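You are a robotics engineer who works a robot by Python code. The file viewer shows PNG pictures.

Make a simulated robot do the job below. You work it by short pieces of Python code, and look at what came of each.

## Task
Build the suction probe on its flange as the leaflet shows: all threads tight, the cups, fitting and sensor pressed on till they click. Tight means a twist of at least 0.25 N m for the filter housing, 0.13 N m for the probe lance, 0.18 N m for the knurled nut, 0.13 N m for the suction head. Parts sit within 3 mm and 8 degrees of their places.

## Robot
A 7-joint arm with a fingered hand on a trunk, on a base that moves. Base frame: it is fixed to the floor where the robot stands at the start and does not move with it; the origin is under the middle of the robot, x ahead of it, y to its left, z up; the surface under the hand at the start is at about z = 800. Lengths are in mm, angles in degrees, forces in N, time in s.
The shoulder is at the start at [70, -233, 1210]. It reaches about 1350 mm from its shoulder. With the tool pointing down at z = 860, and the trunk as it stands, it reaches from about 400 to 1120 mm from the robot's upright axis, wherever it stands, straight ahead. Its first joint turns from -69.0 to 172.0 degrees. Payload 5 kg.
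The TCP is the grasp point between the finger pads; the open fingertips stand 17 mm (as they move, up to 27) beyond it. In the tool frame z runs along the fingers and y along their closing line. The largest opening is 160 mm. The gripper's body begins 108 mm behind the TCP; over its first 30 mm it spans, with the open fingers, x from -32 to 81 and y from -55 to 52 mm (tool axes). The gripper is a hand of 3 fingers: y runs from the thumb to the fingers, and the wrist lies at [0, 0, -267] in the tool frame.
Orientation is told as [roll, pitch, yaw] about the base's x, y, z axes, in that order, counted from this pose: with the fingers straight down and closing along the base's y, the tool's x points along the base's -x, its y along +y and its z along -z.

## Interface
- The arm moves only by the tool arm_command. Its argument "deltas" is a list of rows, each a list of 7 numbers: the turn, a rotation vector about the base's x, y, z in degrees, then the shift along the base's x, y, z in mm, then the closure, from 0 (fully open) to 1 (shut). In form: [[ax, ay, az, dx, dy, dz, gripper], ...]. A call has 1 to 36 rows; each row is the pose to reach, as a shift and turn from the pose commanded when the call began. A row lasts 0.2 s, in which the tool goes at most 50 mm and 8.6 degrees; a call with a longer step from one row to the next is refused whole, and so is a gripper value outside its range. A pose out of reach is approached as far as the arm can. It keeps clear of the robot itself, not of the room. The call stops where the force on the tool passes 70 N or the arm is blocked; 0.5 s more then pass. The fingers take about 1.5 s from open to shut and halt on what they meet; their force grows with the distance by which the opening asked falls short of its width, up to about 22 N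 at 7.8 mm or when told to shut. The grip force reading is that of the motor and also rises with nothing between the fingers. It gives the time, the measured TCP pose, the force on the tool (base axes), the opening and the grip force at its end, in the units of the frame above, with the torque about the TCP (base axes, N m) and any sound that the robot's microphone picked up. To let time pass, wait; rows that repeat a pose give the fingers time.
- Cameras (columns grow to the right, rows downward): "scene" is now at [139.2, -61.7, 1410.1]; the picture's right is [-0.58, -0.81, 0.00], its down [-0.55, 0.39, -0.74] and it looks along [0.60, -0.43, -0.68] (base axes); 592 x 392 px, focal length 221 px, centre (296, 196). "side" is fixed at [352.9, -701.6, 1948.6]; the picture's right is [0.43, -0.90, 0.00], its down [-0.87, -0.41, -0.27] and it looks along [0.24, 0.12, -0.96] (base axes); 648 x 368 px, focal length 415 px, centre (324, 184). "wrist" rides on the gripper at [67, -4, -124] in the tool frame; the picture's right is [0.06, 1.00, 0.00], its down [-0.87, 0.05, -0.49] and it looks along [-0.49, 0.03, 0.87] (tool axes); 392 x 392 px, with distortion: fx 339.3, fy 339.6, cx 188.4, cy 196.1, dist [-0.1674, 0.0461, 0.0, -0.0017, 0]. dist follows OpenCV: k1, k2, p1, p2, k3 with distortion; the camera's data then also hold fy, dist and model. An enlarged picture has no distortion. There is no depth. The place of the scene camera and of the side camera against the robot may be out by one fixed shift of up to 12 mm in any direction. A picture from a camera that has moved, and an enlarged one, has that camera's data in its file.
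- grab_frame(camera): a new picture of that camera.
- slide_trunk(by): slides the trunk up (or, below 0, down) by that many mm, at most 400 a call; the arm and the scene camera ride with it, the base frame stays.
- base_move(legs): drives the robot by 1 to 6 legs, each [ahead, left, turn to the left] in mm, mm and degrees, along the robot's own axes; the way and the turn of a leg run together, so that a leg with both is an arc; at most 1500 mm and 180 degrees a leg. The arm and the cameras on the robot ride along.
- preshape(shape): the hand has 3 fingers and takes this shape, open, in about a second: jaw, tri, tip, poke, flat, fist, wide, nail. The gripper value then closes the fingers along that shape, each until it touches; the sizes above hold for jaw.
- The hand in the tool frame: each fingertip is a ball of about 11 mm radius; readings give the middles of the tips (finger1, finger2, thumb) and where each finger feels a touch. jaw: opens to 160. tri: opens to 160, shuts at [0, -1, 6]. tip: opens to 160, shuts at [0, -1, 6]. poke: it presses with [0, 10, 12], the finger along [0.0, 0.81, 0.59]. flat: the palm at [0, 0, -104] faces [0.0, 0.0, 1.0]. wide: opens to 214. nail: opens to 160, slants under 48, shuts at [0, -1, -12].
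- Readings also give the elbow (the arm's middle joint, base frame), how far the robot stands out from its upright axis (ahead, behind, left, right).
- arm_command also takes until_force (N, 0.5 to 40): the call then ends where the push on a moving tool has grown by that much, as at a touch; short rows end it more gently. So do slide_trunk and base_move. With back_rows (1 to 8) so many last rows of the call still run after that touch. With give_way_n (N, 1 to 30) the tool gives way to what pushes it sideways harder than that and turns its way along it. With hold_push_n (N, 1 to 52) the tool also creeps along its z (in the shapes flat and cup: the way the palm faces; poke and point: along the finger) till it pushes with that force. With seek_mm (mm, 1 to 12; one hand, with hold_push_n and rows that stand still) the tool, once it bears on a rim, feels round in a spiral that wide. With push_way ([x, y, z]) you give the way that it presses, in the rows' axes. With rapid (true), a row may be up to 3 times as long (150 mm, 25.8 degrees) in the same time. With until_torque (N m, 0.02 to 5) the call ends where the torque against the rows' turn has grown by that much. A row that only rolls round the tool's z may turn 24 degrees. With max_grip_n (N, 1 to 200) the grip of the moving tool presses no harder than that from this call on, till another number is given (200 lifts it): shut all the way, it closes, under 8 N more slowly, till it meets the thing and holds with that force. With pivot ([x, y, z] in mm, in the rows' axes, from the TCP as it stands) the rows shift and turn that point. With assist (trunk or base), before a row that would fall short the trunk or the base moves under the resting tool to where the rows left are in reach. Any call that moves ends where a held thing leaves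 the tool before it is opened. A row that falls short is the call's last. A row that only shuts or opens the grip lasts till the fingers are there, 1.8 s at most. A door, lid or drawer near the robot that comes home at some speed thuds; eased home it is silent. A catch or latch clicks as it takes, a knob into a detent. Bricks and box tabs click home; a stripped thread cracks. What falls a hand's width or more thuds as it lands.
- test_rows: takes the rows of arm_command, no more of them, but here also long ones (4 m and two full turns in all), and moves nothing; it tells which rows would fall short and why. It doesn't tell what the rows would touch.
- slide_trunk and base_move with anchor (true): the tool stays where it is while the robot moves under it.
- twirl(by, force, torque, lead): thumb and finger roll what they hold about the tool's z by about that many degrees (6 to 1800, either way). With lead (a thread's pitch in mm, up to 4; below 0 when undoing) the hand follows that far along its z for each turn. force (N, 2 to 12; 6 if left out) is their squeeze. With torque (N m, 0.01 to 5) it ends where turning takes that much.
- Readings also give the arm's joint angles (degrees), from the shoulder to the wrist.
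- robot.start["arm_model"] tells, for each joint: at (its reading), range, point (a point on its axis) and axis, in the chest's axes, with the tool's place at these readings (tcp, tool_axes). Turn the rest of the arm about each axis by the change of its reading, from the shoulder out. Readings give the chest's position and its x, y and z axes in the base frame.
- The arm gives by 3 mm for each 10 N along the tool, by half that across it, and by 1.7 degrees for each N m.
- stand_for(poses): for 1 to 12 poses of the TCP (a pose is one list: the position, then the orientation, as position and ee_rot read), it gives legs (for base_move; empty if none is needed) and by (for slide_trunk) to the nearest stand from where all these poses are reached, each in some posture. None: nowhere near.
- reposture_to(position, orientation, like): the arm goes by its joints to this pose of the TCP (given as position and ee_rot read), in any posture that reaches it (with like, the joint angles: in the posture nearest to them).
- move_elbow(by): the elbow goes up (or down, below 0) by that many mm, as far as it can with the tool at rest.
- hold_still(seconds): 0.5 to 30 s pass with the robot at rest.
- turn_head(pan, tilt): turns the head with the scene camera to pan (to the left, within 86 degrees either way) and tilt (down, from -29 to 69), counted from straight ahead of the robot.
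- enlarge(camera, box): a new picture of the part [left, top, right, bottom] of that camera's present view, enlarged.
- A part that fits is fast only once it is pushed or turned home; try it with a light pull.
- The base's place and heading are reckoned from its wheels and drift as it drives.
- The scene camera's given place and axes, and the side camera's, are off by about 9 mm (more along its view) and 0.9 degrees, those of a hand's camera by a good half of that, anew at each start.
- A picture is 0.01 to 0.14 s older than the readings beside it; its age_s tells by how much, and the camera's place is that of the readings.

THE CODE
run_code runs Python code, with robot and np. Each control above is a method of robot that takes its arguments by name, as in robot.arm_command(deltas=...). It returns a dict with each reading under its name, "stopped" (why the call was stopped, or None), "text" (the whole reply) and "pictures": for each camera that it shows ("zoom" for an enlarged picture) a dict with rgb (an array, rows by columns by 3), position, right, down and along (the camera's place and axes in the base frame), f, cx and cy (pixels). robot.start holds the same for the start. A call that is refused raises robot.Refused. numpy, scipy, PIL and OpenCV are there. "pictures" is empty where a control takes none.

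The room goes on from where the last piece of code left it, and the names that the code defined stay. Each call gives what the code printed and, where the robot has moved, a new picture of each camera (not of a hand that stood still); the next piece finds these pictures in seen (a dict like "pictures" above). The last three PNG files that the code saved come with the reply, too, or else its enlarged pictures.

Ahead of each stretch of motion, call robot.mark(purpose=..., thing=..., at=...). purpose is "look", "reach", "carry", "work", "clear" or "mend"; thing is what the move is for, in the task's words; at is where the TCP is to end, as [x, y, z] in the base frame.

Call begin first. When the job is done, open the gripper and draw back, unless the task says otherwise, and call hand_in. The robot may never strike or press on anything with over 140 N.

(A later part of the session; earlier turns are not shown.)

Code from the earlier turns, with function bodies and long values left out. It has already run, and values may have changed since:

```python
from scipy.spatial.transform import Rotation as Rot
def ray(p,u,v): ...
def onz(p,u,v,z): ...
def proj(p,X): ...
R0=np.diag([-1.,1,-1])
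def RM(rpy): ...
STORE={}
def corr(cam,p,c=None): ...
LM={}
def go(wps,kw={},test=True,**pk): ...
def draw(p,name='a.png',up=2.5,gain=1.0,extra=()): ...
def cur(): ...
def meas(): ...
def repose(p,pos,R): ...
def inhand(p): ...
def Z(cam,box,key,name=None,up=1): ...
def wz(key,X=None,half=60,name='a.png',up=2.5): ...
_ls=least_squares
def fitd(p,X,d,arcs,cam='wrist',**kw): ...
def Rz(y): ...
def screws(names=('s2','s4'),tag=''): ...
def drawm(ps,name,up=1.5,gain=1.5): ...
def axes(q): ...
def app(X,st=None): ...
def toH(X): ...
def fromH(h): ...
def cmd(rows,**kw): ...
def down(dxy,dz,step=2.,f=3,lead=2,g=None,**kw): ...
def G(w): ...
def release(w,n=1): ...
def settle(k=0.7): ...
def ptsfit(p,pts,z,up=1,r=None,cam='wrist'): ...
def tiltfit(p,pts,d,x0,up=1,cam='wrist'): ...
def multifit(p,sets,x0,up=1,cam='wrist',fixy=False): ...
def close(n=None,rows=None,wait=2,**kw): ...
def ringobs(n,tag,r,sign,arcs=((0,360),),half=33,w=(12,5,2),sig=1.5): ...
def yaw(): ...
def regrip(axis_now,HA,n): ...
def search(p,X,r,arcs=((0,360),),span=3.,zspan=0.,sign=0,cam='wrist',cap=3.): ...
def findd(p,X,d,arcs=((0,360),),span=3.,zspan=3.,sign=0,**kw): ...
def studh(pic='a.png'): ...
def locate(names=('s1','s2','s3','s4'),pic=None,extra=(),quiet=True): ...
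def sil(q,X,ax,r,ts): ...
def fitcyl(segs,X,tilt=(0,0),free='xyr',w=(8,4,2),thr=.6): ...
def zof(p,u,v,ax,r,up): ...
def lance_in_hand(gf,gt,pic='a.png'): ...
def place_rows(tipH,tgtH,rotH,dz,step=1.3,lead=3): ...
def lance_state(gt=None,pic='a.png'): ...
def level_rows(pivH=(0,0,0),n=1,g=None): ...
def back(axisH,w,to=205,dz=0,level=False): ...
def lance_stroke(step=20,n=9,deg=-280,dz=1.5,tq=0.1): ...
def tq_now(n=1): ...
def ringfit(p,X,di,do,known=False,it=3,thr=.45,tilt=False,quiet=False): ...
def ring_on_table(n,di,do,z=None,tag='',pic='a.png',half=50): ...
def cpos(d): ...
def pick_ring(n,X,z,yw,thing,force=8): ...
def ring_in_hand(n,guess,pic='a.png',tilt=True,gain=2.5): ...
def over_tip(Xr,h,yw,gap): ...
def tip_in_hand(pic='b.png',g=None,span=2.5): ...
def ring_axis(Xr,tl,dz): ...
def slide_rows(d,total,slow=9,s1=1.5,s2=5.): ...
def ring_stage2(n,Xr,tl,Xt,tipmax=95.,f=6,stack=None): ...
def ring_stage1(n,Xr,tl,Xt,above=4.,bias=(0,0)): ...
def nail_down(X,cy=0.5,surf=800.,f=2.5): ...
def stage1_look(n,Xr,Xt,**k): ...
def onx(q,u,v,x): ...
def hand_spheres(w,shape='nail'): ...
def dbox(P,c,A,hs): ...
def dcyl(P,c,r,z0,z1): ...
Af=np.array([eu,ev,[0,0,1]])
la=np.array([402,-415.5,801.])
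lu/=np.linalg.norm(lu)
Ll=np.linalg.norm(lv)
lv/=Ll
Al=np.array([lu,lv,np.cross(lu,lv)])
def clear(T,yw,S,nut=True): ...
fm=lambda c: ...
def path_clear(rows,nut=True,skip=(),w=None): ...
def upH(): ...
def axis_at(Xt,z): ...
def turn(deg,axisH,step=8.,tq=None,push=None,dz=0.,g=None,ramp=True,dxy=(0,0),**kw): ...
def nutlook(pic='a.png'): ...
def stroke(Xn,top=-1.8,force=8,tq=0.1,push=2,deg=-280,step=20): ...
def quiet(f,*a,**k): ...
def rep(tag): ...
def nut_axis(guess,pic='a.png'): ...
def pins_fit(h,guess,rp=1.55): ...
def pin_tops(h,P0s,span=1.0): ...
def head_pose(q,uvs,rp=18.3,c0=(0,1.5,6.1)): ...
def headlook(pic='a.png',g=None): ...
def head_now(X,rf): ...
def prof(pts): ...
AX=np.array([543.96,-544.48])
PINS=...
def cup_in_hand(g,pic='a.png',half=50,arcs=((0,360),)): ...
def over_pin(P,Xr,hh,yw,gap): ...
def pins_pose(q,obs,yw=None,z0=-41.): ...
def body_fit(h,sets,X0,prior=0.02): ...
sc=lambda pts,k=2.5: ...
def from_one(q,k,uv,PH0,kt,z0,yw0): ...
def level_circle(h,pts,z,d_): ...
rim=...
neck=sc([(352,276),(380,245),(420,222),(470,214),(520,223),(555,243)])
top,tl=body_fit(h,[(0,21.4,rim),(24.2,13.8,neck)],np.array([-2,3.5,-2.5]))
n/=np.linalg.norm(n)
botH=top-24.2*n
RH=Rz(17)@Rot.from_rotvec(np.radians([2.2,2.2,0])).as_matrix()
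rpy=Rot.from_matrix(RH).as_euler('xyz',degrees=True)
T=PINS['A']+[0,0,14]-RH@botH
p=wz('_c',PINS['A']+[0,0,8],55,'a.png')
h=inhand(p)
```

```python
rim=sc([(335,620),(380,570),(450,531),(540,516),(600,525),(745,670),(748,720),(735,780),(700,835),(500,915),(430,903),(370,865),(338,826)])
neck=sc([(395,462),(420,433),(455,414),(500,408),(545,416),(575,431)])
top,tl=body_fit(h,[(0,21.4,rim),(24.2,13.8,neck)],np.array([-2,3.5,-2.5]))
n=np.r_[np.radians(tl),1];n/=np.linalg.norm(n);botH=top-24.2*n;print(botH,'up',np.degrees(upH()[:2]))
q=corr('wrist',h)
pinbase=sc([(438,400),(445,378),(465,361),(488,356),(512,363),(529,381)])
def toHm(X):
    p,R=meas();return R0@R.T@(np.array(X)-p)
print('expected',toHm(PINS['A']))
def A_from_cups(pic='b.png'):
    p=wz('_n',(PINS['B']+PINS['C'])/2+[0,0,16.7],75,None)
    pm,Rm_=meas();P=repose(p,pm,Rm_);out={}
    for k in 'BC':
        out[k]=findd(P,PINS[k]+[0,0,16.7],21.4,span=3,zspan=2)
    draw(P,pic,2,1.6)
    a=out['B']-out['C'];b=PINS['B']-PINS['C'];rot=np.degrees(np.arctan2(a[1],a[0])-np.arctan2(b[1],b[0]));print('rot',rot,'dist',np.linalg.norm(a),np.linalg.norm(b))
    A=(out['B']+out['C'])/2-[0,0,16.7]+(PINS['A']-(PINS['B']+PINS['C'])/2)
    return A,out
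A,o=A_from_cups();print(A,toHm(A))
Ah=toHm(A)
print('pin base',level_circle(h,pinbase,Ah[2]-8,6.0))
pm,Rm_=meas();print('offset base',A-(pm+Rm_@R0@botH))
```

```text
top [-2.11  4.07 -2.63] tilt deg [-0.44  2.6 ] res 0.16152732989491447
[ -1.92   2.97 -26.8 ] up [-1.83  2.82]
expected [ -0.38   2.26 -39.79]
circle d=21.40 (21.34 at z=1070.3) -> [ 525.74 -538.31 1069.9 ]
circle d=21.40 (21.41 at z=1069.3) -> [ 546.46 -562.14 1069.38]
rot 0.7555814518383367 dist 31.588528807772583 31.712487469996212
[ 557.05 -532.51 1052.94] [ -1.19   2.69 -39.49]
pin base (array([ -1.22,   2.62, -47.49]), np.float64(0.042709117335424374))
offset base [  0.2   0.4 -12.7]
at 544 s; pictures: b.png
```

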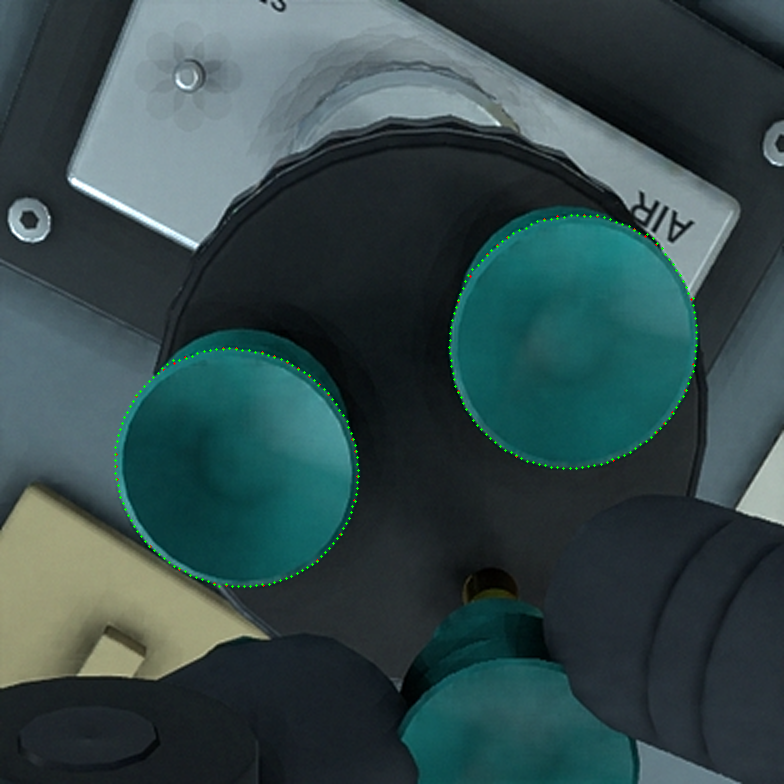

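```python
r=cmd([[0,0,0,0.1*k,0.2*k,-z,1.0] for k,z in ((.5,3),(1,6.5),(1,9.3),(1,10.7))],until_force=4)
A,o=A_from_cups();pm,Rm_=meas();print('offset base',A-(pm+Rm_@R0@botH))
```

```text
time: 545.0 | position: [561.7, -534.8, 1081.6] | ee_rot: [2.7, 1.9, 17.5] | wrist_force: [-0.1, -1.1, 0.2] | ft_torque: [0.0, 0.01, -0.02] | grip_width: 6.2 | grasp_force: 7.8 | fingertips: [[14.5, 15.9, 6.7], [-14.6, 12.0, 6.3], [-0.5, -15.0, 4.8]] | touch: [[9.7, 11.2, 6.1], [-7.6, 9.2, 5.7], [2.6, -6.4, 4.3]] | joint angles: [119.0, 46.1, -124.1, 128.0, -67.7, 11.0, 50.1] | elbow: [353.7, -873.1, 1597.1] | joints allow a turn about the tool's z of: [120.0, -220.0]
   meas-cmd [ 0.04  0.56 -0.41] [ 0.57 -0.14  0.44] stopped: None
circle d=21.40 (21.34 at z=1070.3) -> [ 525.61 -537.7  1069.89]
circle d=21.40 (21.40 at z=1069.3) -> [ 546.34 -561.56 1069.33]
rot 0.7255946210533898 dist 31.61126686656042 31.712487469996212
offset base [-0.83 -0.3  -2.14]
at 545 s; pictures: scene, wrist, side, b.png
```

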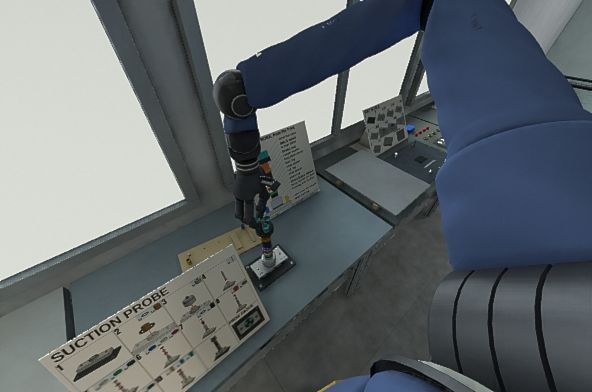

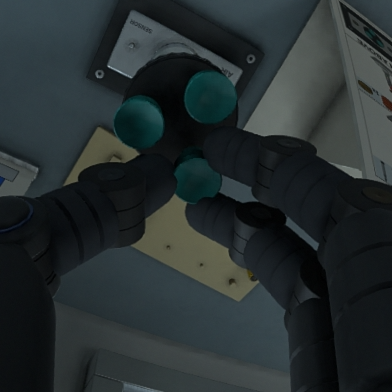

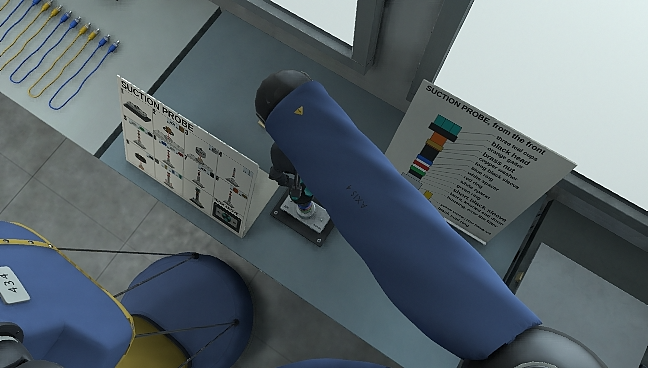

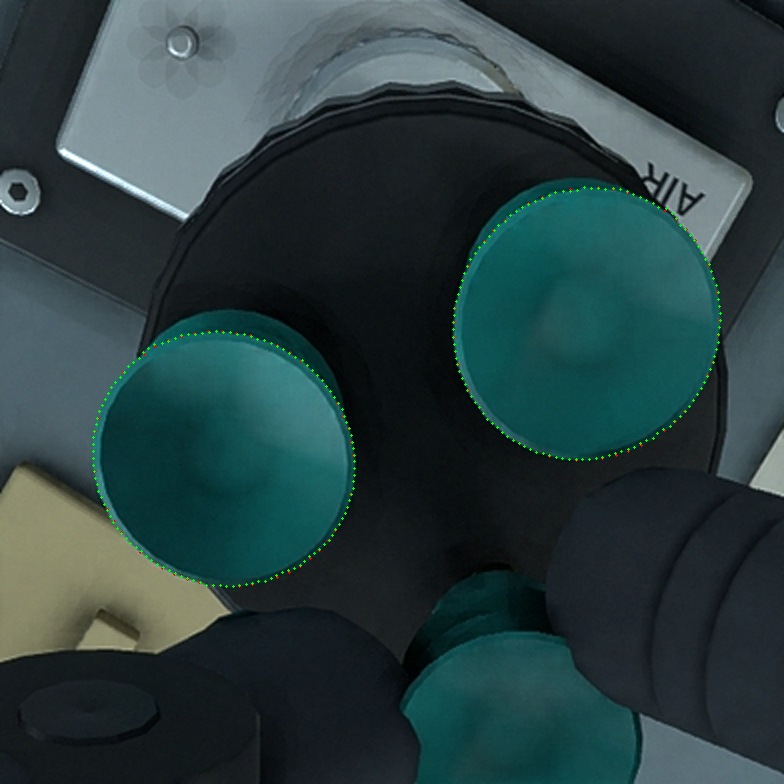

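```python
robot.mark(purpose='work',thing='third cup',at=[561,-535,1069])
r=down((-0.55,0.1),7,step=1,f=4)
A,o=A_from_cups();pm,Rm_=meas();print('offset base',A-(pm+Rm_@R0@botH))
```

```text
time: 546.9 | position: [561.7, -535.0, 1077.0] | ee_rot: [2.8, 1.8, 17.4] | wrist_force: [-1.6, -0.4, 0.1] | ft_torque: [0.03, 0.0, 0.02] | grip_width: 7.5 | grasp_force: 7.9 | fingertips: [[15.0, 15.8, 6.2], [-14.8, 10.1, 5.9], [-0.5, -15.0, 4.8]] | touch: [[8.7, 9.5, 5.9], [-7.6, 7.4, 5.9], [2.1, -6.0, 3.9]] | joint angles: [118.5, 46.1, -124.1, 128.0, -67.6, 10.6, 50.0] | elbow: [356.1, -873.5, 1591.6] | joints allow a turn about the tool's z of: [120.0, -220.0] | stopped in row 7: the force on the tool changed by as much as was asked; the commanded pose now lies on the row's line, as far along as the tool got
   meas-cmd [0.59 0.26 1.99] [ 0.69 -0.2   0.34] stopped: stopped in row 7: the force on the tool changed by as much as was asked; the commanded pose now lies on the row's line, as far along as the tool got
circle d=21.40 (21.39 at z=1069.3) -> [ 526.54 -537.66 1069.25]
circle d=21.40 (21.49 at z=1068.3) -> [ 547.2  -561.54 1068.85]
rot 0.6160121255477335 dist 31.579360919850497 31.712487469996212
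offset base [ 0.03 -0.14  1.9 ]
at 547 s; pictures: scene, wrist, side, b.png
```

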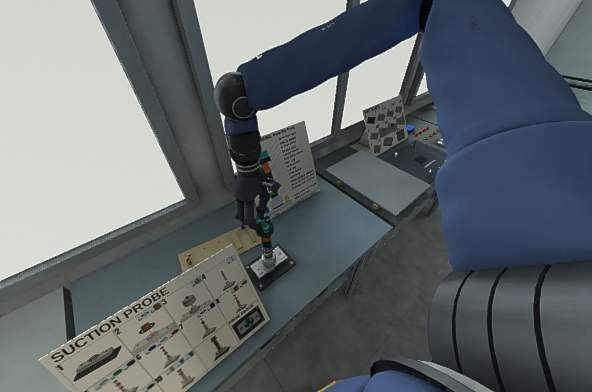

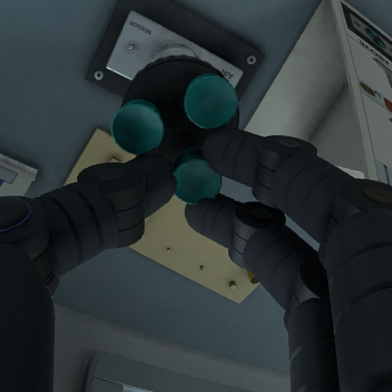

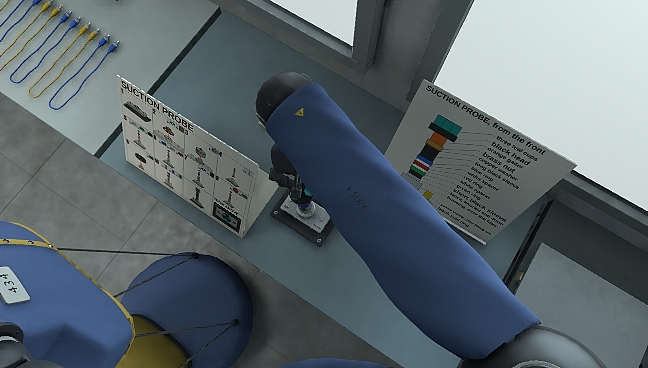

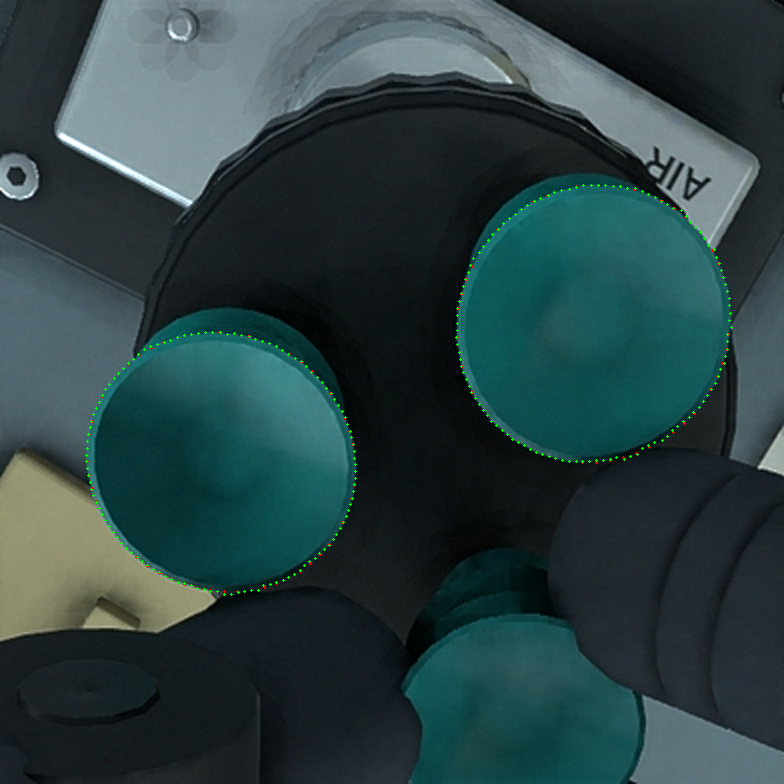

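```python
r=down((-0.3,0.0),11.5,step=0.9,f=14,max_grip_n=12)
p=wz('_n',np.r_[AX,1060],80,'a.png')
```

```text
time: 549.8 | position: [561.1, -535.5, 1070.8] | ee_rot: [2.7, 2.1, 17.5] | wrist_force: [0.3, -1.2, 9.8] | ft_torque: [0.0, 0.06, -0.03] | grip_width: 8.2 | grasp_force: 11.9 | fingertips: [[15.0, 15.8, 6.2], [-14.9, 10.0, 5.3], [-0.6, -15.3, 4.3]] | touch: [[9.7, 11.0, 5.0], [-6.6, 8.0, 4.9], [2.0, -6.0, 4.1]] | joint angles: [117.8, 46.1, -124.2, 127.8, -67.4, 9.9, 49.8] | elbow: [354.6, -875.7, 1587.6] | joints allow a turn about the tool's z of: [120.0, -220.0] | heard: snap
   meas-cmd [ 0.29 -0.24  5.3 ] [0.51 0.05 0.44] stopped: None
at 550 s; pictures: scene, wrist, side, a.png
```

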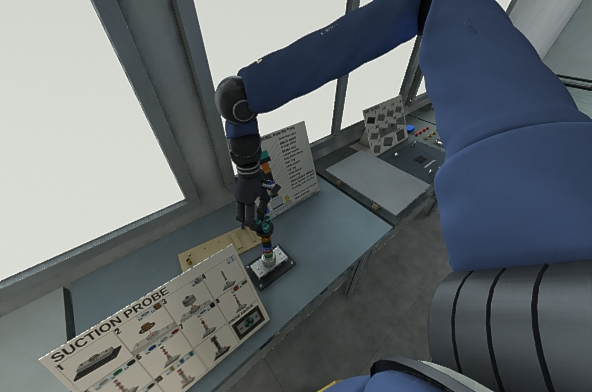

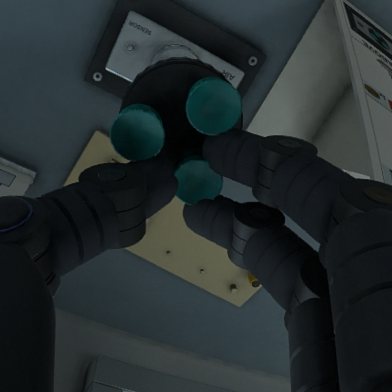

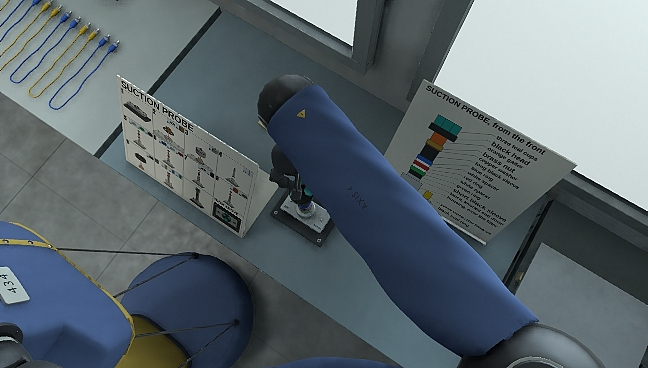

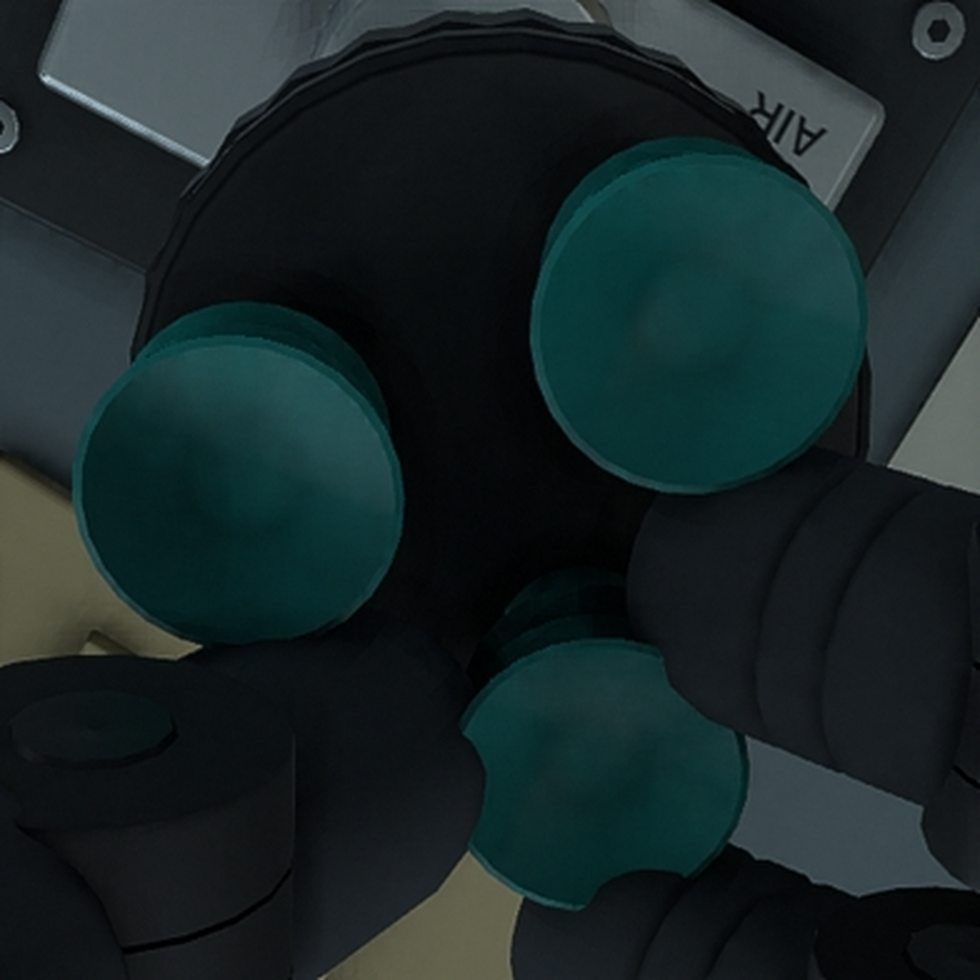

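```python
rows=[[0,0,0,0,0,z,1.0] for z in [1.5,3,4.3,5.3,5.8,5.8,5.8]]
r=cmd(rows)
```

```text
time: 551.2 | position: [561.8, -537.0, 1070.2] | ee_rot: [2.6, 1.9, 17.5] | wrist_force: [-0.2, 0.1, -2.2] | mean force: [0.22, -0.13, -1.35] | ft_torque: [-0.05, -0.02, 0.0] | grip_width: 6.7 | grasp_force: 12.0 | fingertips: [[15.0, 15.8, 6.2], [-14.9, 9.4, 5.9], [-0.6, -15.3, 4.3]] | touch: [[10.0, 11.2, 5.6], [-7.1, 8.3, 5.7], [2.1, -5.9, 3.8]] | joint angles: [117.9, 46.2, -124.1, 128.0, -67.6, 9.9, 49.9] | elbow: [353.8, -874.8, 1586.4] | joints allow a turn about the tool's z of: [120.0, -220.0]
   meas-cmd [ 0.99 -1.74 -6.4 ] [ 0.47 -0.17  0.44] stopped: None
at 551 s; pictures: scene, wrist, side
```

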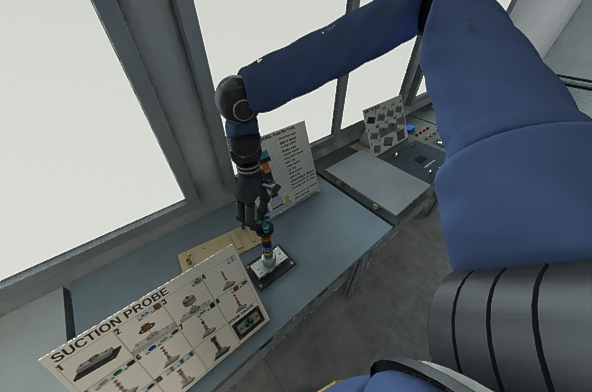

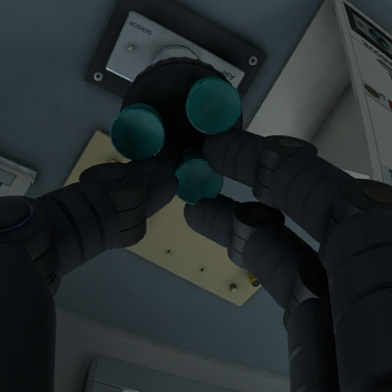

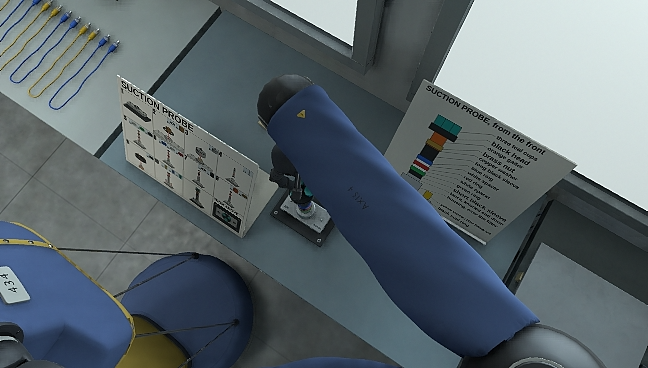

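```python
r=cmd([[0,0,0,0,0,z,1.0] for z in [0.7,1.3,1.3,1.3]])
fz=r['wrist_force'][2]
if fz<-2.2:
    robot.mark(purpose='clear',thing='third cup',at=[563,-535,1100])
    d=Rz(17)@np.array([1.8,0.8,0])
    r=cmd([[0,0,0,0,0,-1.3,1.0],[0,0,0,0,0,-1.3,G(27)],[0,0,0,d[0],d[1],-0.5,G(27)]],max_grip_n=8)
    r=cmd([[0,0,0,0,0,z,G(27)] for z in (4,12,22,30)],until_force=6)
p=wz('_n',np.r_[AX,1060],80,'a.png')
```

```text
time: 552.1 | position: [561.8, -536.6, 1070.7] | ee_rot: [2.6, 1.9, 17.5] | wrist_force: [-0.1, -1.1, -4.6] | mean force: [0.57, -0.67, -4.91] | ft_torque: [0.02, -0.04, -0.03] | grip_width: 6.4 | grasp_force: 12.4 | fingertips: [[15.0, 15.8, 6.2], [-14.9, 9.4, 5.9], [0.2, -15.6, 5.6]] | touch: [[10.3, 10.8, 5.9], [-6.8, 8.3, 6.3], [2.5, -5.5, 4.0]] | joint angles: [117.9, 46.2, -124.0, 128.0, -67.6, 9.9, 50.0] | elbow: [355.3, -875.6, 1587.7] | joints allow a turn about the tool's z of: [120.0, -220.0]
   meas-cmd [ 0.99 -1.34 -0.8 ] [ 0.47 -0.17  0.44] stopped: None
time: 553.8 | position: [563.2, -534.1, 1072.7] | ee_rot: [2.6, 1.9, 17.5] | wrist_force: [-0.3, 0.8, -0.3] | ft_torque: [0.01, -0.02, 0.03] | grip_width: 27.0 | grasp_force: 0.1 | fingertips: [[15.2, 24.9, 7.0], [-14.6, 24.0, 6.0], [-0.6, -24.9, 5.7]] | joint angles: [117.9, 46.1, -123.9, 127.8, -67.6, 10.1, 49.9] | elbow: [353.1, -874.8, 1585.8] | joints allow a turn about the tool's z of: [120.0, -220.0]
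   meas-cmd [ 0.91 -0.13  1.7 ] [ 0.47 -0.17  0.44] stopped: None
time: 555.7 | position: [564.4, -534.6, 1101.8] | ee_rot: [2.7, 2.0, 17.5] | wrist_force: [-0.6, 0.0, 0.2] | ft_torque: [-0.01, -0.05, -0.01] | grip_width: 26.9 | grasp_force: 0.1 | fingertips: [[15.2, 24.9, 7.0], [-14.6, 24.0, 6.0], [-0.6, -24.9, 5.7]] | joint angles: [120.0, 46.4, -122.4, 128.0, -69.4, 12.9, 50.1] | elbow: [345.2, -875.7, 1601.4] | joints allow a turn about the tool's z of: [120.0, -220.0]
   meas-cmd [ 2.11 -0.63  0.8 ] [ 0.54 -0.04  0.44] stopped: None
at 556 s; pictures: scene, wrist, side, a.png
```

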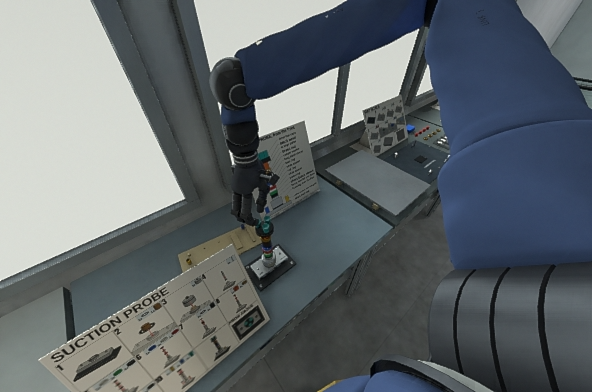

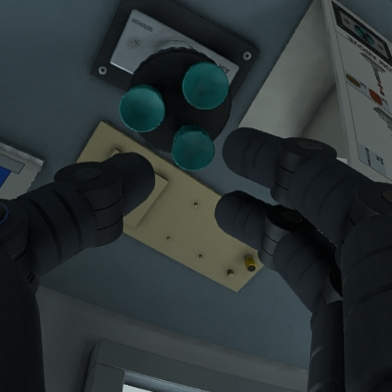

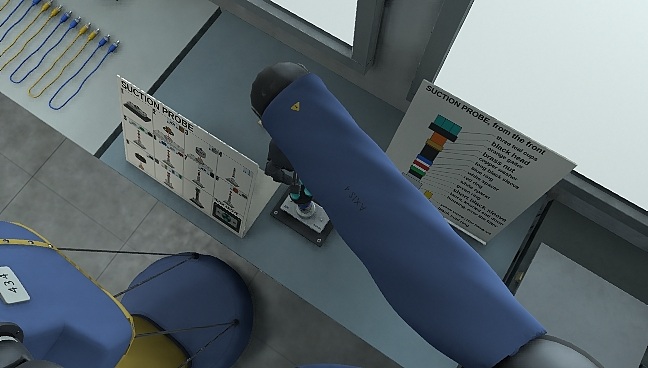

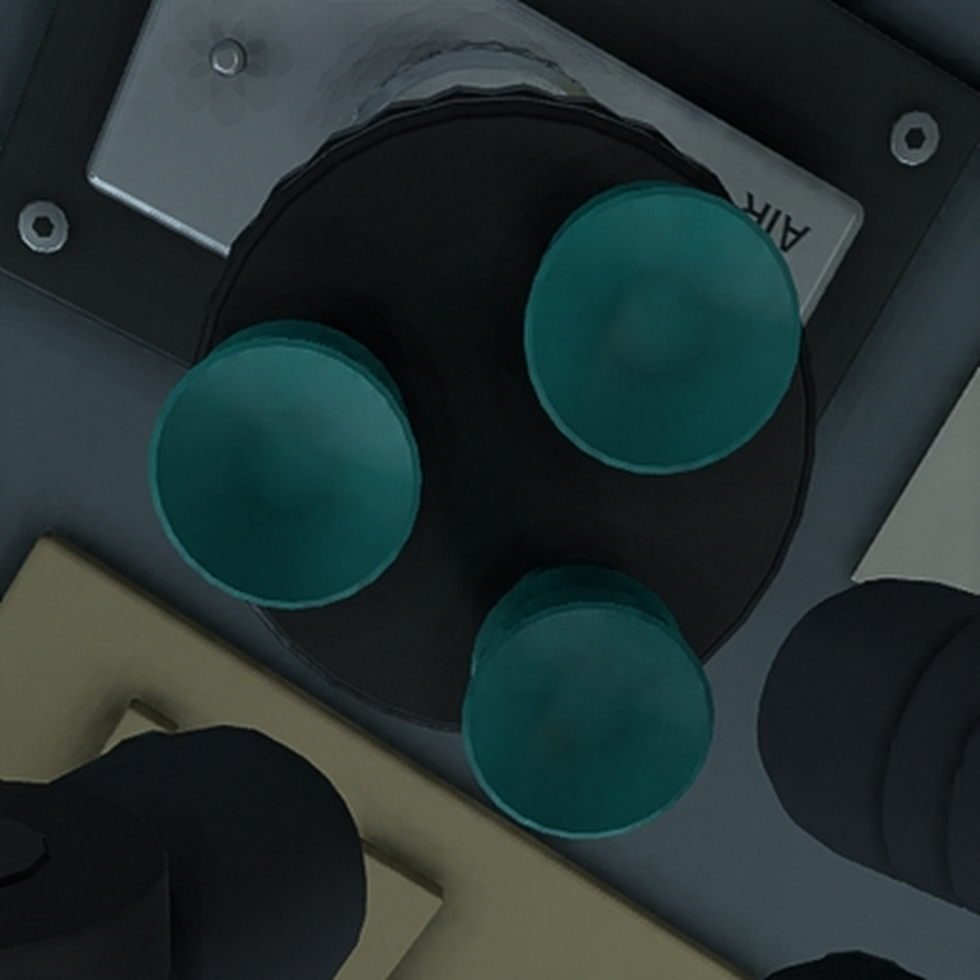

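```python
pm,Rm_=meas();P=repose(p,pm,Rm_)
for k in 'ABC': findd(P,PINS[k]+[0,0,16.7],21.4,span=3,zspan=2)
print(list(STORE.keys()))
Z('scene',[170,240,290,370],'_l','a.png',1.6)
Z('side',[400,80,560,250],'_l2','b.png',1.6)
Z('scene',[205,50,325,240],'_l3','c.png',1.8)
print(robot.start['arm_model'])
```

```text
circle d=21.40 (21.50 at z=1068.3) -> [ 558.6  -531.81 1069.06]
circle d=21.40 (21.39 at z=1070.3) -> [ 526.79 -538.22 1070.24]
circle d=21.40 (21.47 at z=1069.3) -> [ 547.48 -562.04 1069.79]
['sc_fl', 'w1_tray', 'w1_left', 'sc_left', 'sc_right', 'w2', 'w2g', 'w2f', 'w3', 'w3f', 'w4', 'w5', 'sc5', 'w5a', 'w5b', 'w5c', 'w5d', 'w6', 'sc6', 's26', 's46', 'w6s', 'w7', 'sc7', 's27', 's47', 'w8', 's28', 's48', 'w9', 'sc9', 'w10', 'w11', 'sc11', 'w11w', 'w11c', 'w11b', 'w12', 'w13', 'sc13', 's113', 's313', 'w13s', 'w13n', 'w14', 's114', 's314', 'sc14', 'w15', 'w16', 'w17', 'sc17', 's417', 'w17n', 'w17w', 'w17b', 'w18', 'w19', 'sc19', 's219', 's319', 'air19', 'red19', 'nut19', 'w19h', '_s2', '_s3', '_s4', 'sc20', 'w21h', '_s1', '_st', 'sc22', 'sc23', 'w24a', 'w24b', 'w24c', 'w24w', 'w24c1', 'w25', '_f', '_t', 'w25y', 'w25c1', 'sc26', '_h', 'sc27', 'sc28', 'w30', 'sc30', 'short', '_r', 'w31', 'w32', '_s', '_w', 'green', 'white2', 'red', '_gs', '_gd', '_gw', 'white1', 'blue', 'long', 'washer', '_c', 'nut', '_n0', 'gaiter', 'head', '_d', 'head_on', 'cup3', '_cup', '_w2', 'cup2', 'yel1', 'yel2', '_n']
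{'at': [116.97, 8.34, -96.73, 97.7, -83.71, 25.85, 89.2], 'range': [[-66.0, 170.0], [-23.0, 147.0], [-147.0, 147.0], [2.0, 144.0], [-84.0, 84.0], [-115.0, 115.0], [-172.0, 172.0]], 'point': [[64.3, -143.4, 1.1], [64.3, -231.3, 1.2], [212.5, -255.6, 77.5], [565.2, -275.4, 254.1], [625.4, 145.4, 228.4], [667.2, 144.7, 143.9], [667.7, 144.5, 88.9]], 'axis': [[0.0, -1.0, 0.0016], [0.4577, -0.0014, -0.8891], [0.8797, -0.1444, 0.4531], [-0.4394, 0.1174, 0.8906], [0.8961, -0.0115, 0.4436], [0.0139, 0.9999, -0.002], [0.0084, -0.0021, -1.0]], 'slides': [False, False, False, False, False, False, False], 'tcp': [669.5, 144.1, -122.8], 'tool_axes': [[-1.0, -0.0001, -0.0084], [0.0, 1.0, -0.0021], [0.0084, -0.0021, -1.0]]}
at 556 s; pictures: a.png, b.png, c.png
```

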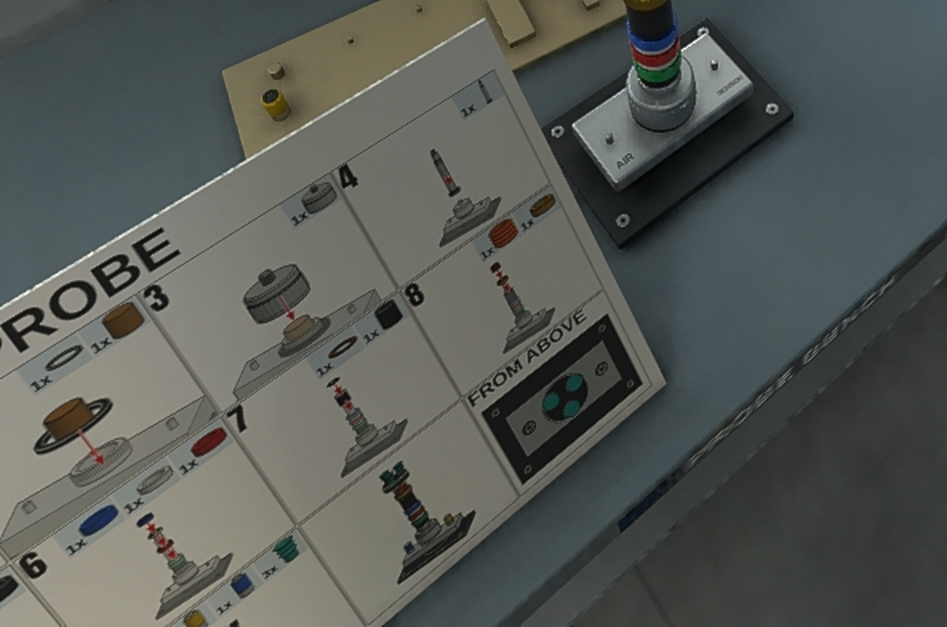

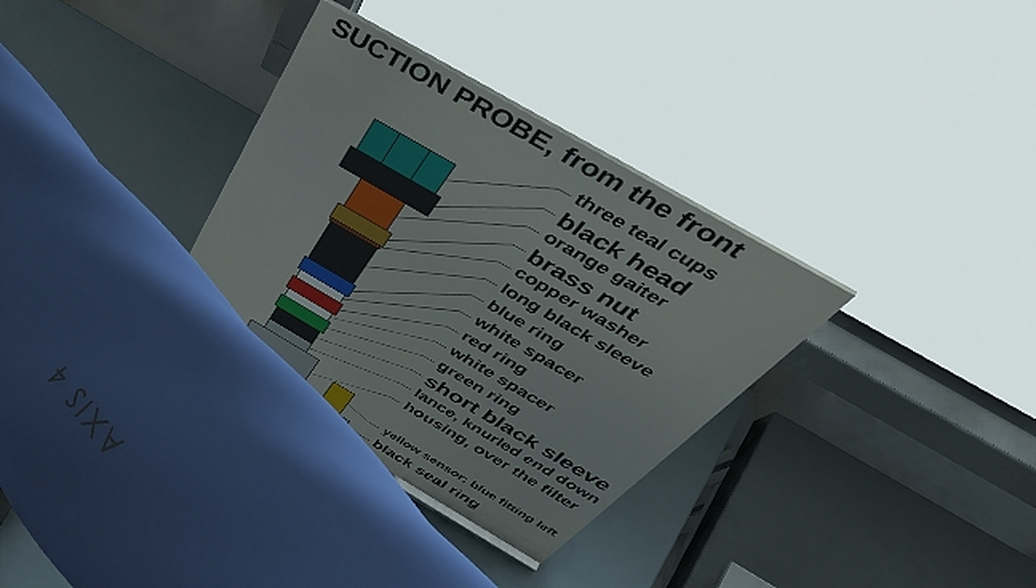

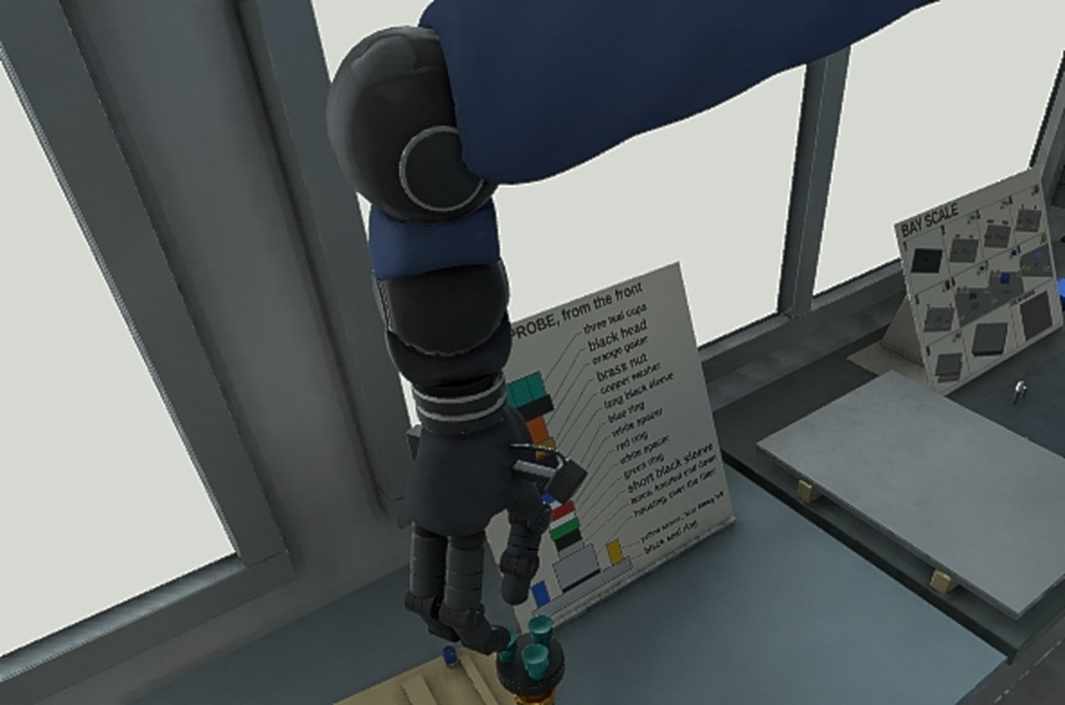

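```python
from PIL import Image,ImageDraw
p=Z('scene',[225,95,295,215],'_l3',None)
q=corr('scene',p);pm,Rm_=meas();A_=Rm_@R0
k=2.0
im=Image.fromarray(p['rgb']).resize((int(p['rgb'].shape[1]*k),int(p['rgb'].shape[0]*k)),Image.LANCZOS)
im=Image.fromarray(np.clip(np.array(im).astype(float)*1.7,0,255).astype('uint8'));d=ImageDraw.Draw(im)
for z,r_ in ((120,35),(167,35),(185,30),(200,30),(220,35),(240,40),(267,40)):
    c=pm+A_@np.array([0,0,z]);P=[c+A_@np.array([r_*np.cos(a),r_*np.sin(a),0]) for a in np.linspace(0,2*np.pi,60)]
    uv=proj(q,np.array(P))*k
    for u,v in uv: d.point((u,v),fill=(0,255,0))
    d.text((uv[:,0].max()+25,uv[:,1].mean()),'%d r%d'%(z,r_),fill=(255,0,0))
im.save('a.png');print(im.size)
```

```text
(1184, 784)
at 556 s; pictures: a.png
```

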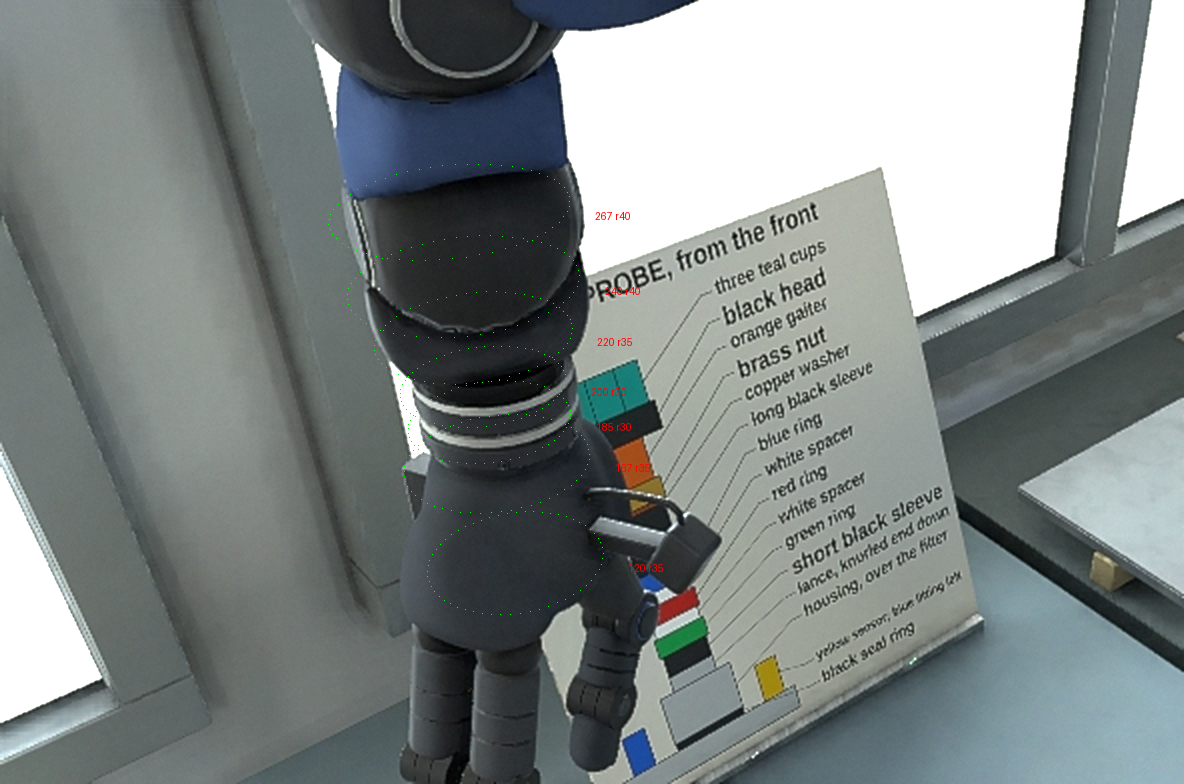

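```python
def tri_spheres(yf=11.,yt=-14.):
    S=[];names=[]
    def seg(a,b,r0,r1,nm,n=9):
        for t in np.linspace(0,1,n): S.append(np.r_[np.array(a)*(1-t)+np.array(b)*t,r0*(1-t)+r1*t]);names.append(nm)
    for x in (-15,15):
        seg((x,yf,-6.3),(x,yf+24,10),11,12,'fing');seg((x,yf+24,10),(x,yf*.6+52,40),13,15,'fing');seg((x,yf*.6+52,40),(x,40,110),15,15,'fing')
    seg((0,yt,-4.8),(0,yt-24,10),11,13,'thumb');seg((0,yt-24,10),(0,yt*.6-58,42),14,17,'thumb');seg((0,yt*.6-58,42),(0,-42,110),17,17,'thumb')
    for z in (119,135,150):
        for x in (-20,0,20): seg((x,-41,z),(x,39,z),15,15,'palm',13)
    seg((0,0,160),(0,0,205),33,31,'wrist');seg((0,0,245),(0,0,330),41,41,'wrist')
    seg((-30,-4,136),(-60,-4,132),12,14,'cam');seg((-67,-4,132),(-67,-4,132),19,19,'cam',1)
    return np.array(S),np.array(names)
def clear3(T,RH,S,names,detail=False):
    P=np.array(T)+S[:,:3]@RH.T;r=S[:,3];D={}
    ax=np.r_[AX,0]
    D['housing']=dcyl(P,ax,26,836,873)-r
    D['stack']=dcyl(P,ax,19,873,1030)-r
    D['head']=dcyl(P,ax,29.5,1026,1070)-r
    D['block']=dbox(P,np.array([544,-544.5,822.]),Af,np.array([70,32,14.6]))-r
    D['leaf']=dbox(P,la+lu*208+lv*Ll/2,Al,np.array([210,Ll/2+2,3]))-r
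    return {k:(round(float(v.min()),1),str(names[v.argmin()])) for k,v in D.items()}
def RHof(yw,tx,ty):
    """lean of the hand's top toward H x by tx and toward H y by ty (deg)"""
    return Rz(yw)@Rot.from_rotvec(np.radians([-ty,tx,0])).as_matrix()
S,names=tri_spheres()
cH=np.array([0,3,-5.8])
print(la,lu,lv,Ll)
for yw in (-85,-78,-70,-60):
  for tx,ty in ((-6,3),(-6,5),(-7,5),(-7,7),(-8,5),(-8,8),(-5,8)):
    RH=RHof(yw,tx,ty);T=np.r_[LM['air'][:2],853]-RH@cH
    print(yw,tx,ty,clear3(T,RH,S,names))
for yw in (100,110):
  for tx,ty in ((-8,0),(-9,0),(-9,2),(-10,0)):
    RH=RHof(yw,tx,ty);T=np.r_[LM['sens'][:2],853]-RH@cH
    print(yw,tx,ty,clear3(T,RH,S,names))
```

```text
[ 402.  -415.5  801. ] [0.11 0.99 0.  ] [ 0.5  -0.06  0.87] 300.2345269574861
-85 -6 3 {'housing': (1.0, 'fing'), 'stack': (7.7, 'palm'), 'head': (6.0, 'wrist'), 'block': (2.9, 'fing'), 'leaf': (6.9, 'wrist')}
-85 -6 5 {'housing': (1.0, 'fing'), 'stack': (7.8, 'palm'), 'head': (6.2, 'palm'), 'block': (2.6, 'fing'), 'leaf': (7.2, 'wrist')}
-85 -7 5 {'housing': (1.0, 'fing'), 'stack': (10.0, 'palm'), 'head': (8.2, 'palm'), 'block': (2.4, 'fing'), 'leaf': (3.6, 'wrist')}
-85 -7 7 {'housing': (1.0, 'fing'), 'stack': (10.0, 'palm'), 'head': (7.6, 'palm'), 'block': (2.1, 'fing'), 'leaf': (5.4, 'wrist')}
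-85 -8 5 {'housing': (1.0, 'fing'), 'stack': (12.2, 'palm'), 'head': (10.4, 'palm'), 'block': (2.1, 'fing'), 'leaf': (-0.0, 'wrist')}
-85 -8 8 {'housing': (1.0, 'fing'), 'stack': (12.3, 'palm'), 'head': (9.7, 'palm'), 'block': (1.7, 'fing'), 'leaf': (3.6, 'wrist')}
-85 -5 8 {'housing': (0.9, 'fing'), 'stack': (5.7, 'palm'), 'head': (3.0, 'palm'), 'block': (2.5, 'fing'), 'leaf': (13.6, 'wrist')}
-78 -6 3 {'housing': (2.8, 'fing'), 'stack': (6.1, 'palm'), 'head': (5.3, 'palm'), 'block': (2.9, 'fing'), 'leaf': (-0.5, 'cam')}
-78 -6 5 {'housing': (2.8, 'fing'), 'stack': (6.2, 'palm'), 'head': (4.7, 'palm'), 'block': (2.6, 'fing'), 'leaf': (3.4, 'cam')}
-78 -7 5 {'housing': (2.8, 'fing'), 'stack': (8.4, 'palm'), 'head': (6.7, 'palm'), 'block': (2.4, 'fing'), 'leaf': (1.6, 'wrist')}
-78 -7 7 {'housing': (2.8, 'fing'), 'stack': (8.4, 'palm'), 'head': (6.0, 'palm'), 'block': (2.1, 'fing'), 'leaf': (2.0, 'wrist')}
-78 -8 5 {'housing': (2.8, 'fing'), 'stack': (10.7, 'palm'), 'head': (8.9, 'palm'), 'block': (2.1, 'fing'), 'leaf': (-2.1, 'wrist')}
-78 -8 8 {'housing': (2.8, 'fing'), 'stack': (10.8, 'palm'), 'head': (8.0, 'palm'), 'block': (1.7, 'fing'), 'leaf': (-0.7, 'wrist')}
-78 -5 8 {'housing': (2.7, 'fing'), 'stack': (4.1, 'palm'), 'head': (1.4, 'palm'), 'block': (2.5, 'fing'), 'leaf': (9.4, 'cam')}
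-70 -6 3 {'housing': (5.0, 'fing'), 'stack': (3.5, 'palm'), 'head': (3.4, 'palm'), 'block': (2.9, 'fing'), 'leaf': (-9.5, 'cam')}
-70 -6 5 {'housing': (5.0, 'fing'), 'stack': (3.6, 'palm'), 'head': (2.4, 'palm'), 'block': (2.6, 'fing'), 'leaf': (-5.8, 'cam')}
-70 -7 5 {'housing': (5.0, 'fing'), 'stack': (5.8, 'palm'), 'head': (4.3, 'palm'), 'block': (2.4, 'fing'), 'leaf': (-6.0, 'cam')}
-70 -7 7 {'housing': (5.0, 'fing'), 'stack': (5.8, 'palm'), 'head': (3.4, 'palm'), 'block': (2.1, 'fing'), 'leaf': (-2.3, 'cam')}
-70 -8 5 {'housing': (5.0, 'fing'), 'stack': (8.0, 'palm'), 'head': (6.4, 'palm'), 'block': (2.1, 'fing'), 'leaf': (-6.2, 'cam')}
-70 -8 8 {'housing': (5.0, 'fing'), 'stack': (8.2, 'palm'), 'head': (5.4, 'palm'), 'block': (1.7, 'fing'), 'leaf': (-5.0, 'wrist')}
-70 -5 8 {'housing': (5.0, 'fing'), 'stack': (1.5, 'palm'), 'head': (-0.7, 'palm'), 'block': (2.5, 'fing'), 'leaf': (0.1, 'cam')}
-60 -6 3 {'housing': (2.6, 'thumb'), 'stack': (-1.0, 'palm'), 'head': (0.6, 'palm'), 'block': (2.9, 'fing'), 'leaf': (-19.9, 'cam')}
-60 -6 5 {'housing': (2.7, 'thumb'), 'stack': (-0.8, 'palm'), 'head': (-0.6, 'palm'), 'block': (2.6, 'fing'), 'leaf': (-16.6, 'cam')}
-60 -7 5 {'housing': (2.9, 'thumb'), 'stack': (1.4, 'palm'), 'head': (0.9, 'palm'), 'block': (2.4, 'fing'), 'leaf': (-17.1, 'cam')}
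-60 -7 7 {'housing': (2.9, 'thumb'), 'stack': (1.4, 'palm'), 'head': (0.4, 'palm'), 'block': (2.1, 'fing'), 'leaf': (-13.8, 'cam')}
-60 -8 5 {'housing': (3.1, 'thumb'), 'stack': (3.6, 'palm'), 'head': (2.7, 'palm'), 'block': (2.1, 'fing'), 'leaf': (-17.6, 'cam')}
-60 -8 8 {'housing': (3.2, 'thumb'), 'stack': (3.8, 'palm'), 'head': (2.4, 'palm'), 'block': (1.7, 'fing'), 'leaf': (-12.5, 'cam')}
-60 -5 8 {'housing': (2.3, 'thumb'), 'stack': (-2.9, 'palm'), 'head': (-2.5, 'palm'), 'block': (2.5, 'fing'), 'leaf': (-11.0, 'cam')}
100 -8 0 {'housing': (2.6, 'fing'), 'stack': (11.3, 'palm'), 'head': (10.0, 'wrist'), 'block': (2.8, 'fing'), 'leaf': (146.9, 'palm')}
100 -9 0 {'housing': (2.7, 'fing'), 'stack': (13.5, 'palm'), 'head': (12.9, 'palm'), 'block': (2.6, 'fing'), 'leaf': (149.6, 'palm')}
100 -9 2 {'housing': (2.7, 'fing'), 'stack': (13.5, 'palm'), 'head': (12.6, 'palm'), 'block': (2.3, 'fing'), 'leaf': (149.5, 'palm')}
100 -10 0 {'housing': (2.7, 'fing'), 'stack': (15.7, 'palm'), 'head': (15.2, 'palm'), 'block': (2.3, 'fing'), 'leaf': (152.0, 'palm')}
110 -8 0 {'housing': (5.4, 'fing'), 'stack': (8.0, 'palm'), 'head': (8.2, 'palm'), 'block': (2.8, 'fing'), 'leaf': (139.8, 'palm')}
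110 -9 0 {'housing': (5.4, 'fing'), 'stack': (10.2, 'palm'), 'head': (10.3, 'palm'), 'block': (2.6, 'fing'), 'leaf': (142.5, 'palm')}
110 -9 2 {'housing': (5.4, 'fing'), 'stack': (10.3, 'palm'), 'head': (9.8, 'palm'), 'block': (2.3, 'fing'), 'leaf': (143.0, 'palm')}
110 -10 0 {'housing': (5.4, 'fing'), 'stack': (12.4, 'palm'), 'head': (12.5, 'palm'), 'block': (2.3, 'fing'), 'leaf': (145.2, 'palm')}
at 556 s; pictures: none, as the robot has not moved
```

```python
p=STORE['yel1'];q=corr('wrist',p)
# top face outer circle, sizes at the known top height
def circ_at(q,pts,z):
    P=np.array([onz(q,*uv,z) for uv in pts]);s=_ls(lambda x:np.hypot(P[:,0]-x[0],P[:,1]-x[1])-x[2],np.r_[P[:,:2].mean(0),6]);return s.x,np.abs(s.fun).max()
topf=sc([(325,587),(360,522),(450,494),(540,522),(576,587),(540,648),(450,675),(360,648)])
c,e=circ_at(q,topf,835.5);print('top face',c,e)
def height_of(q,c,uv,r):
    # height at which the ray meets a cylinder of radius r about c
    o,D=ray(q,*uv);a=D[:2]@D[:2];b=2*(o[:2]-c[:2])@D[:2];cc=(o[:2]-c[:2])@(o[:2]-c[:2])-r*r
    t=(-b-np.sqrt(b*b-4*a*cc))/(2*a);return (o+t*D)[2]
for z in (829,831,832):print(z,circ_at(q,sc([(277,562),(300,487),(360,432),(450,411),(550,435),(610,490),(634,565)]),z))
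for r_ in (7.5,8,8.5): print(r_,[round(height_of(q,c,uv,r_),1) for uv in sc([(450,411),(485,256),(480,188)])])
p2=wz('_b',LM['bluefit']-[0,0,15],25,'a.png')
k=[k for k in STORE if k.startswith('w')];
for kk in k:
    try:
        qq=corr('wrist',STORE[kk]);uv=proj(qq,LM['bluefit'])[0];dd=(LM['bluefit']-qq['position'])@qq['along']
        H_,W_=STORE[kk]['rgb'].shape[:2]
        if 10<uv[0]<W_-10 and 10<uv[1]<H_-10 and dd>0: print(kk,uv,dd,qq['f']/dd)
    except Exception as ex: pass
Z('scene',[236,222,256,240],'_b2','b.png',1.6);
```

```text
top face [ 775.73 -336.98    5.09] 0.4839621718669891
829 (array([ 778.49, -336.17,    8.16]), np.float64(0.05023035832217104))
831 (array([ 777.34, -336.43,    8.06]), np.float64(0.049614942884947055))
832 (array([ 776.77, -336.56,    8.01]), np.float64(0.04930723516368474))
7.5 [np.float64(833.2), np.float64(817.7), np.float64(810.2)]
8 [np.float64(834.1), np.float64(818.7), np.float64(811.3)]
8.5 [np.float64(835.1), np.float64(819.7), np.float64(812.4)]
w5c [ 83.74 232.93] 337.92325322695984 2.3922591661872206
w11b [201.38 188.07] 203.9412547822213 9.62777247838709
w31 [117.   377.72] 393.09275373295645 1.6387989701729042
at 556 s; pictures: a.png, b.png
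```

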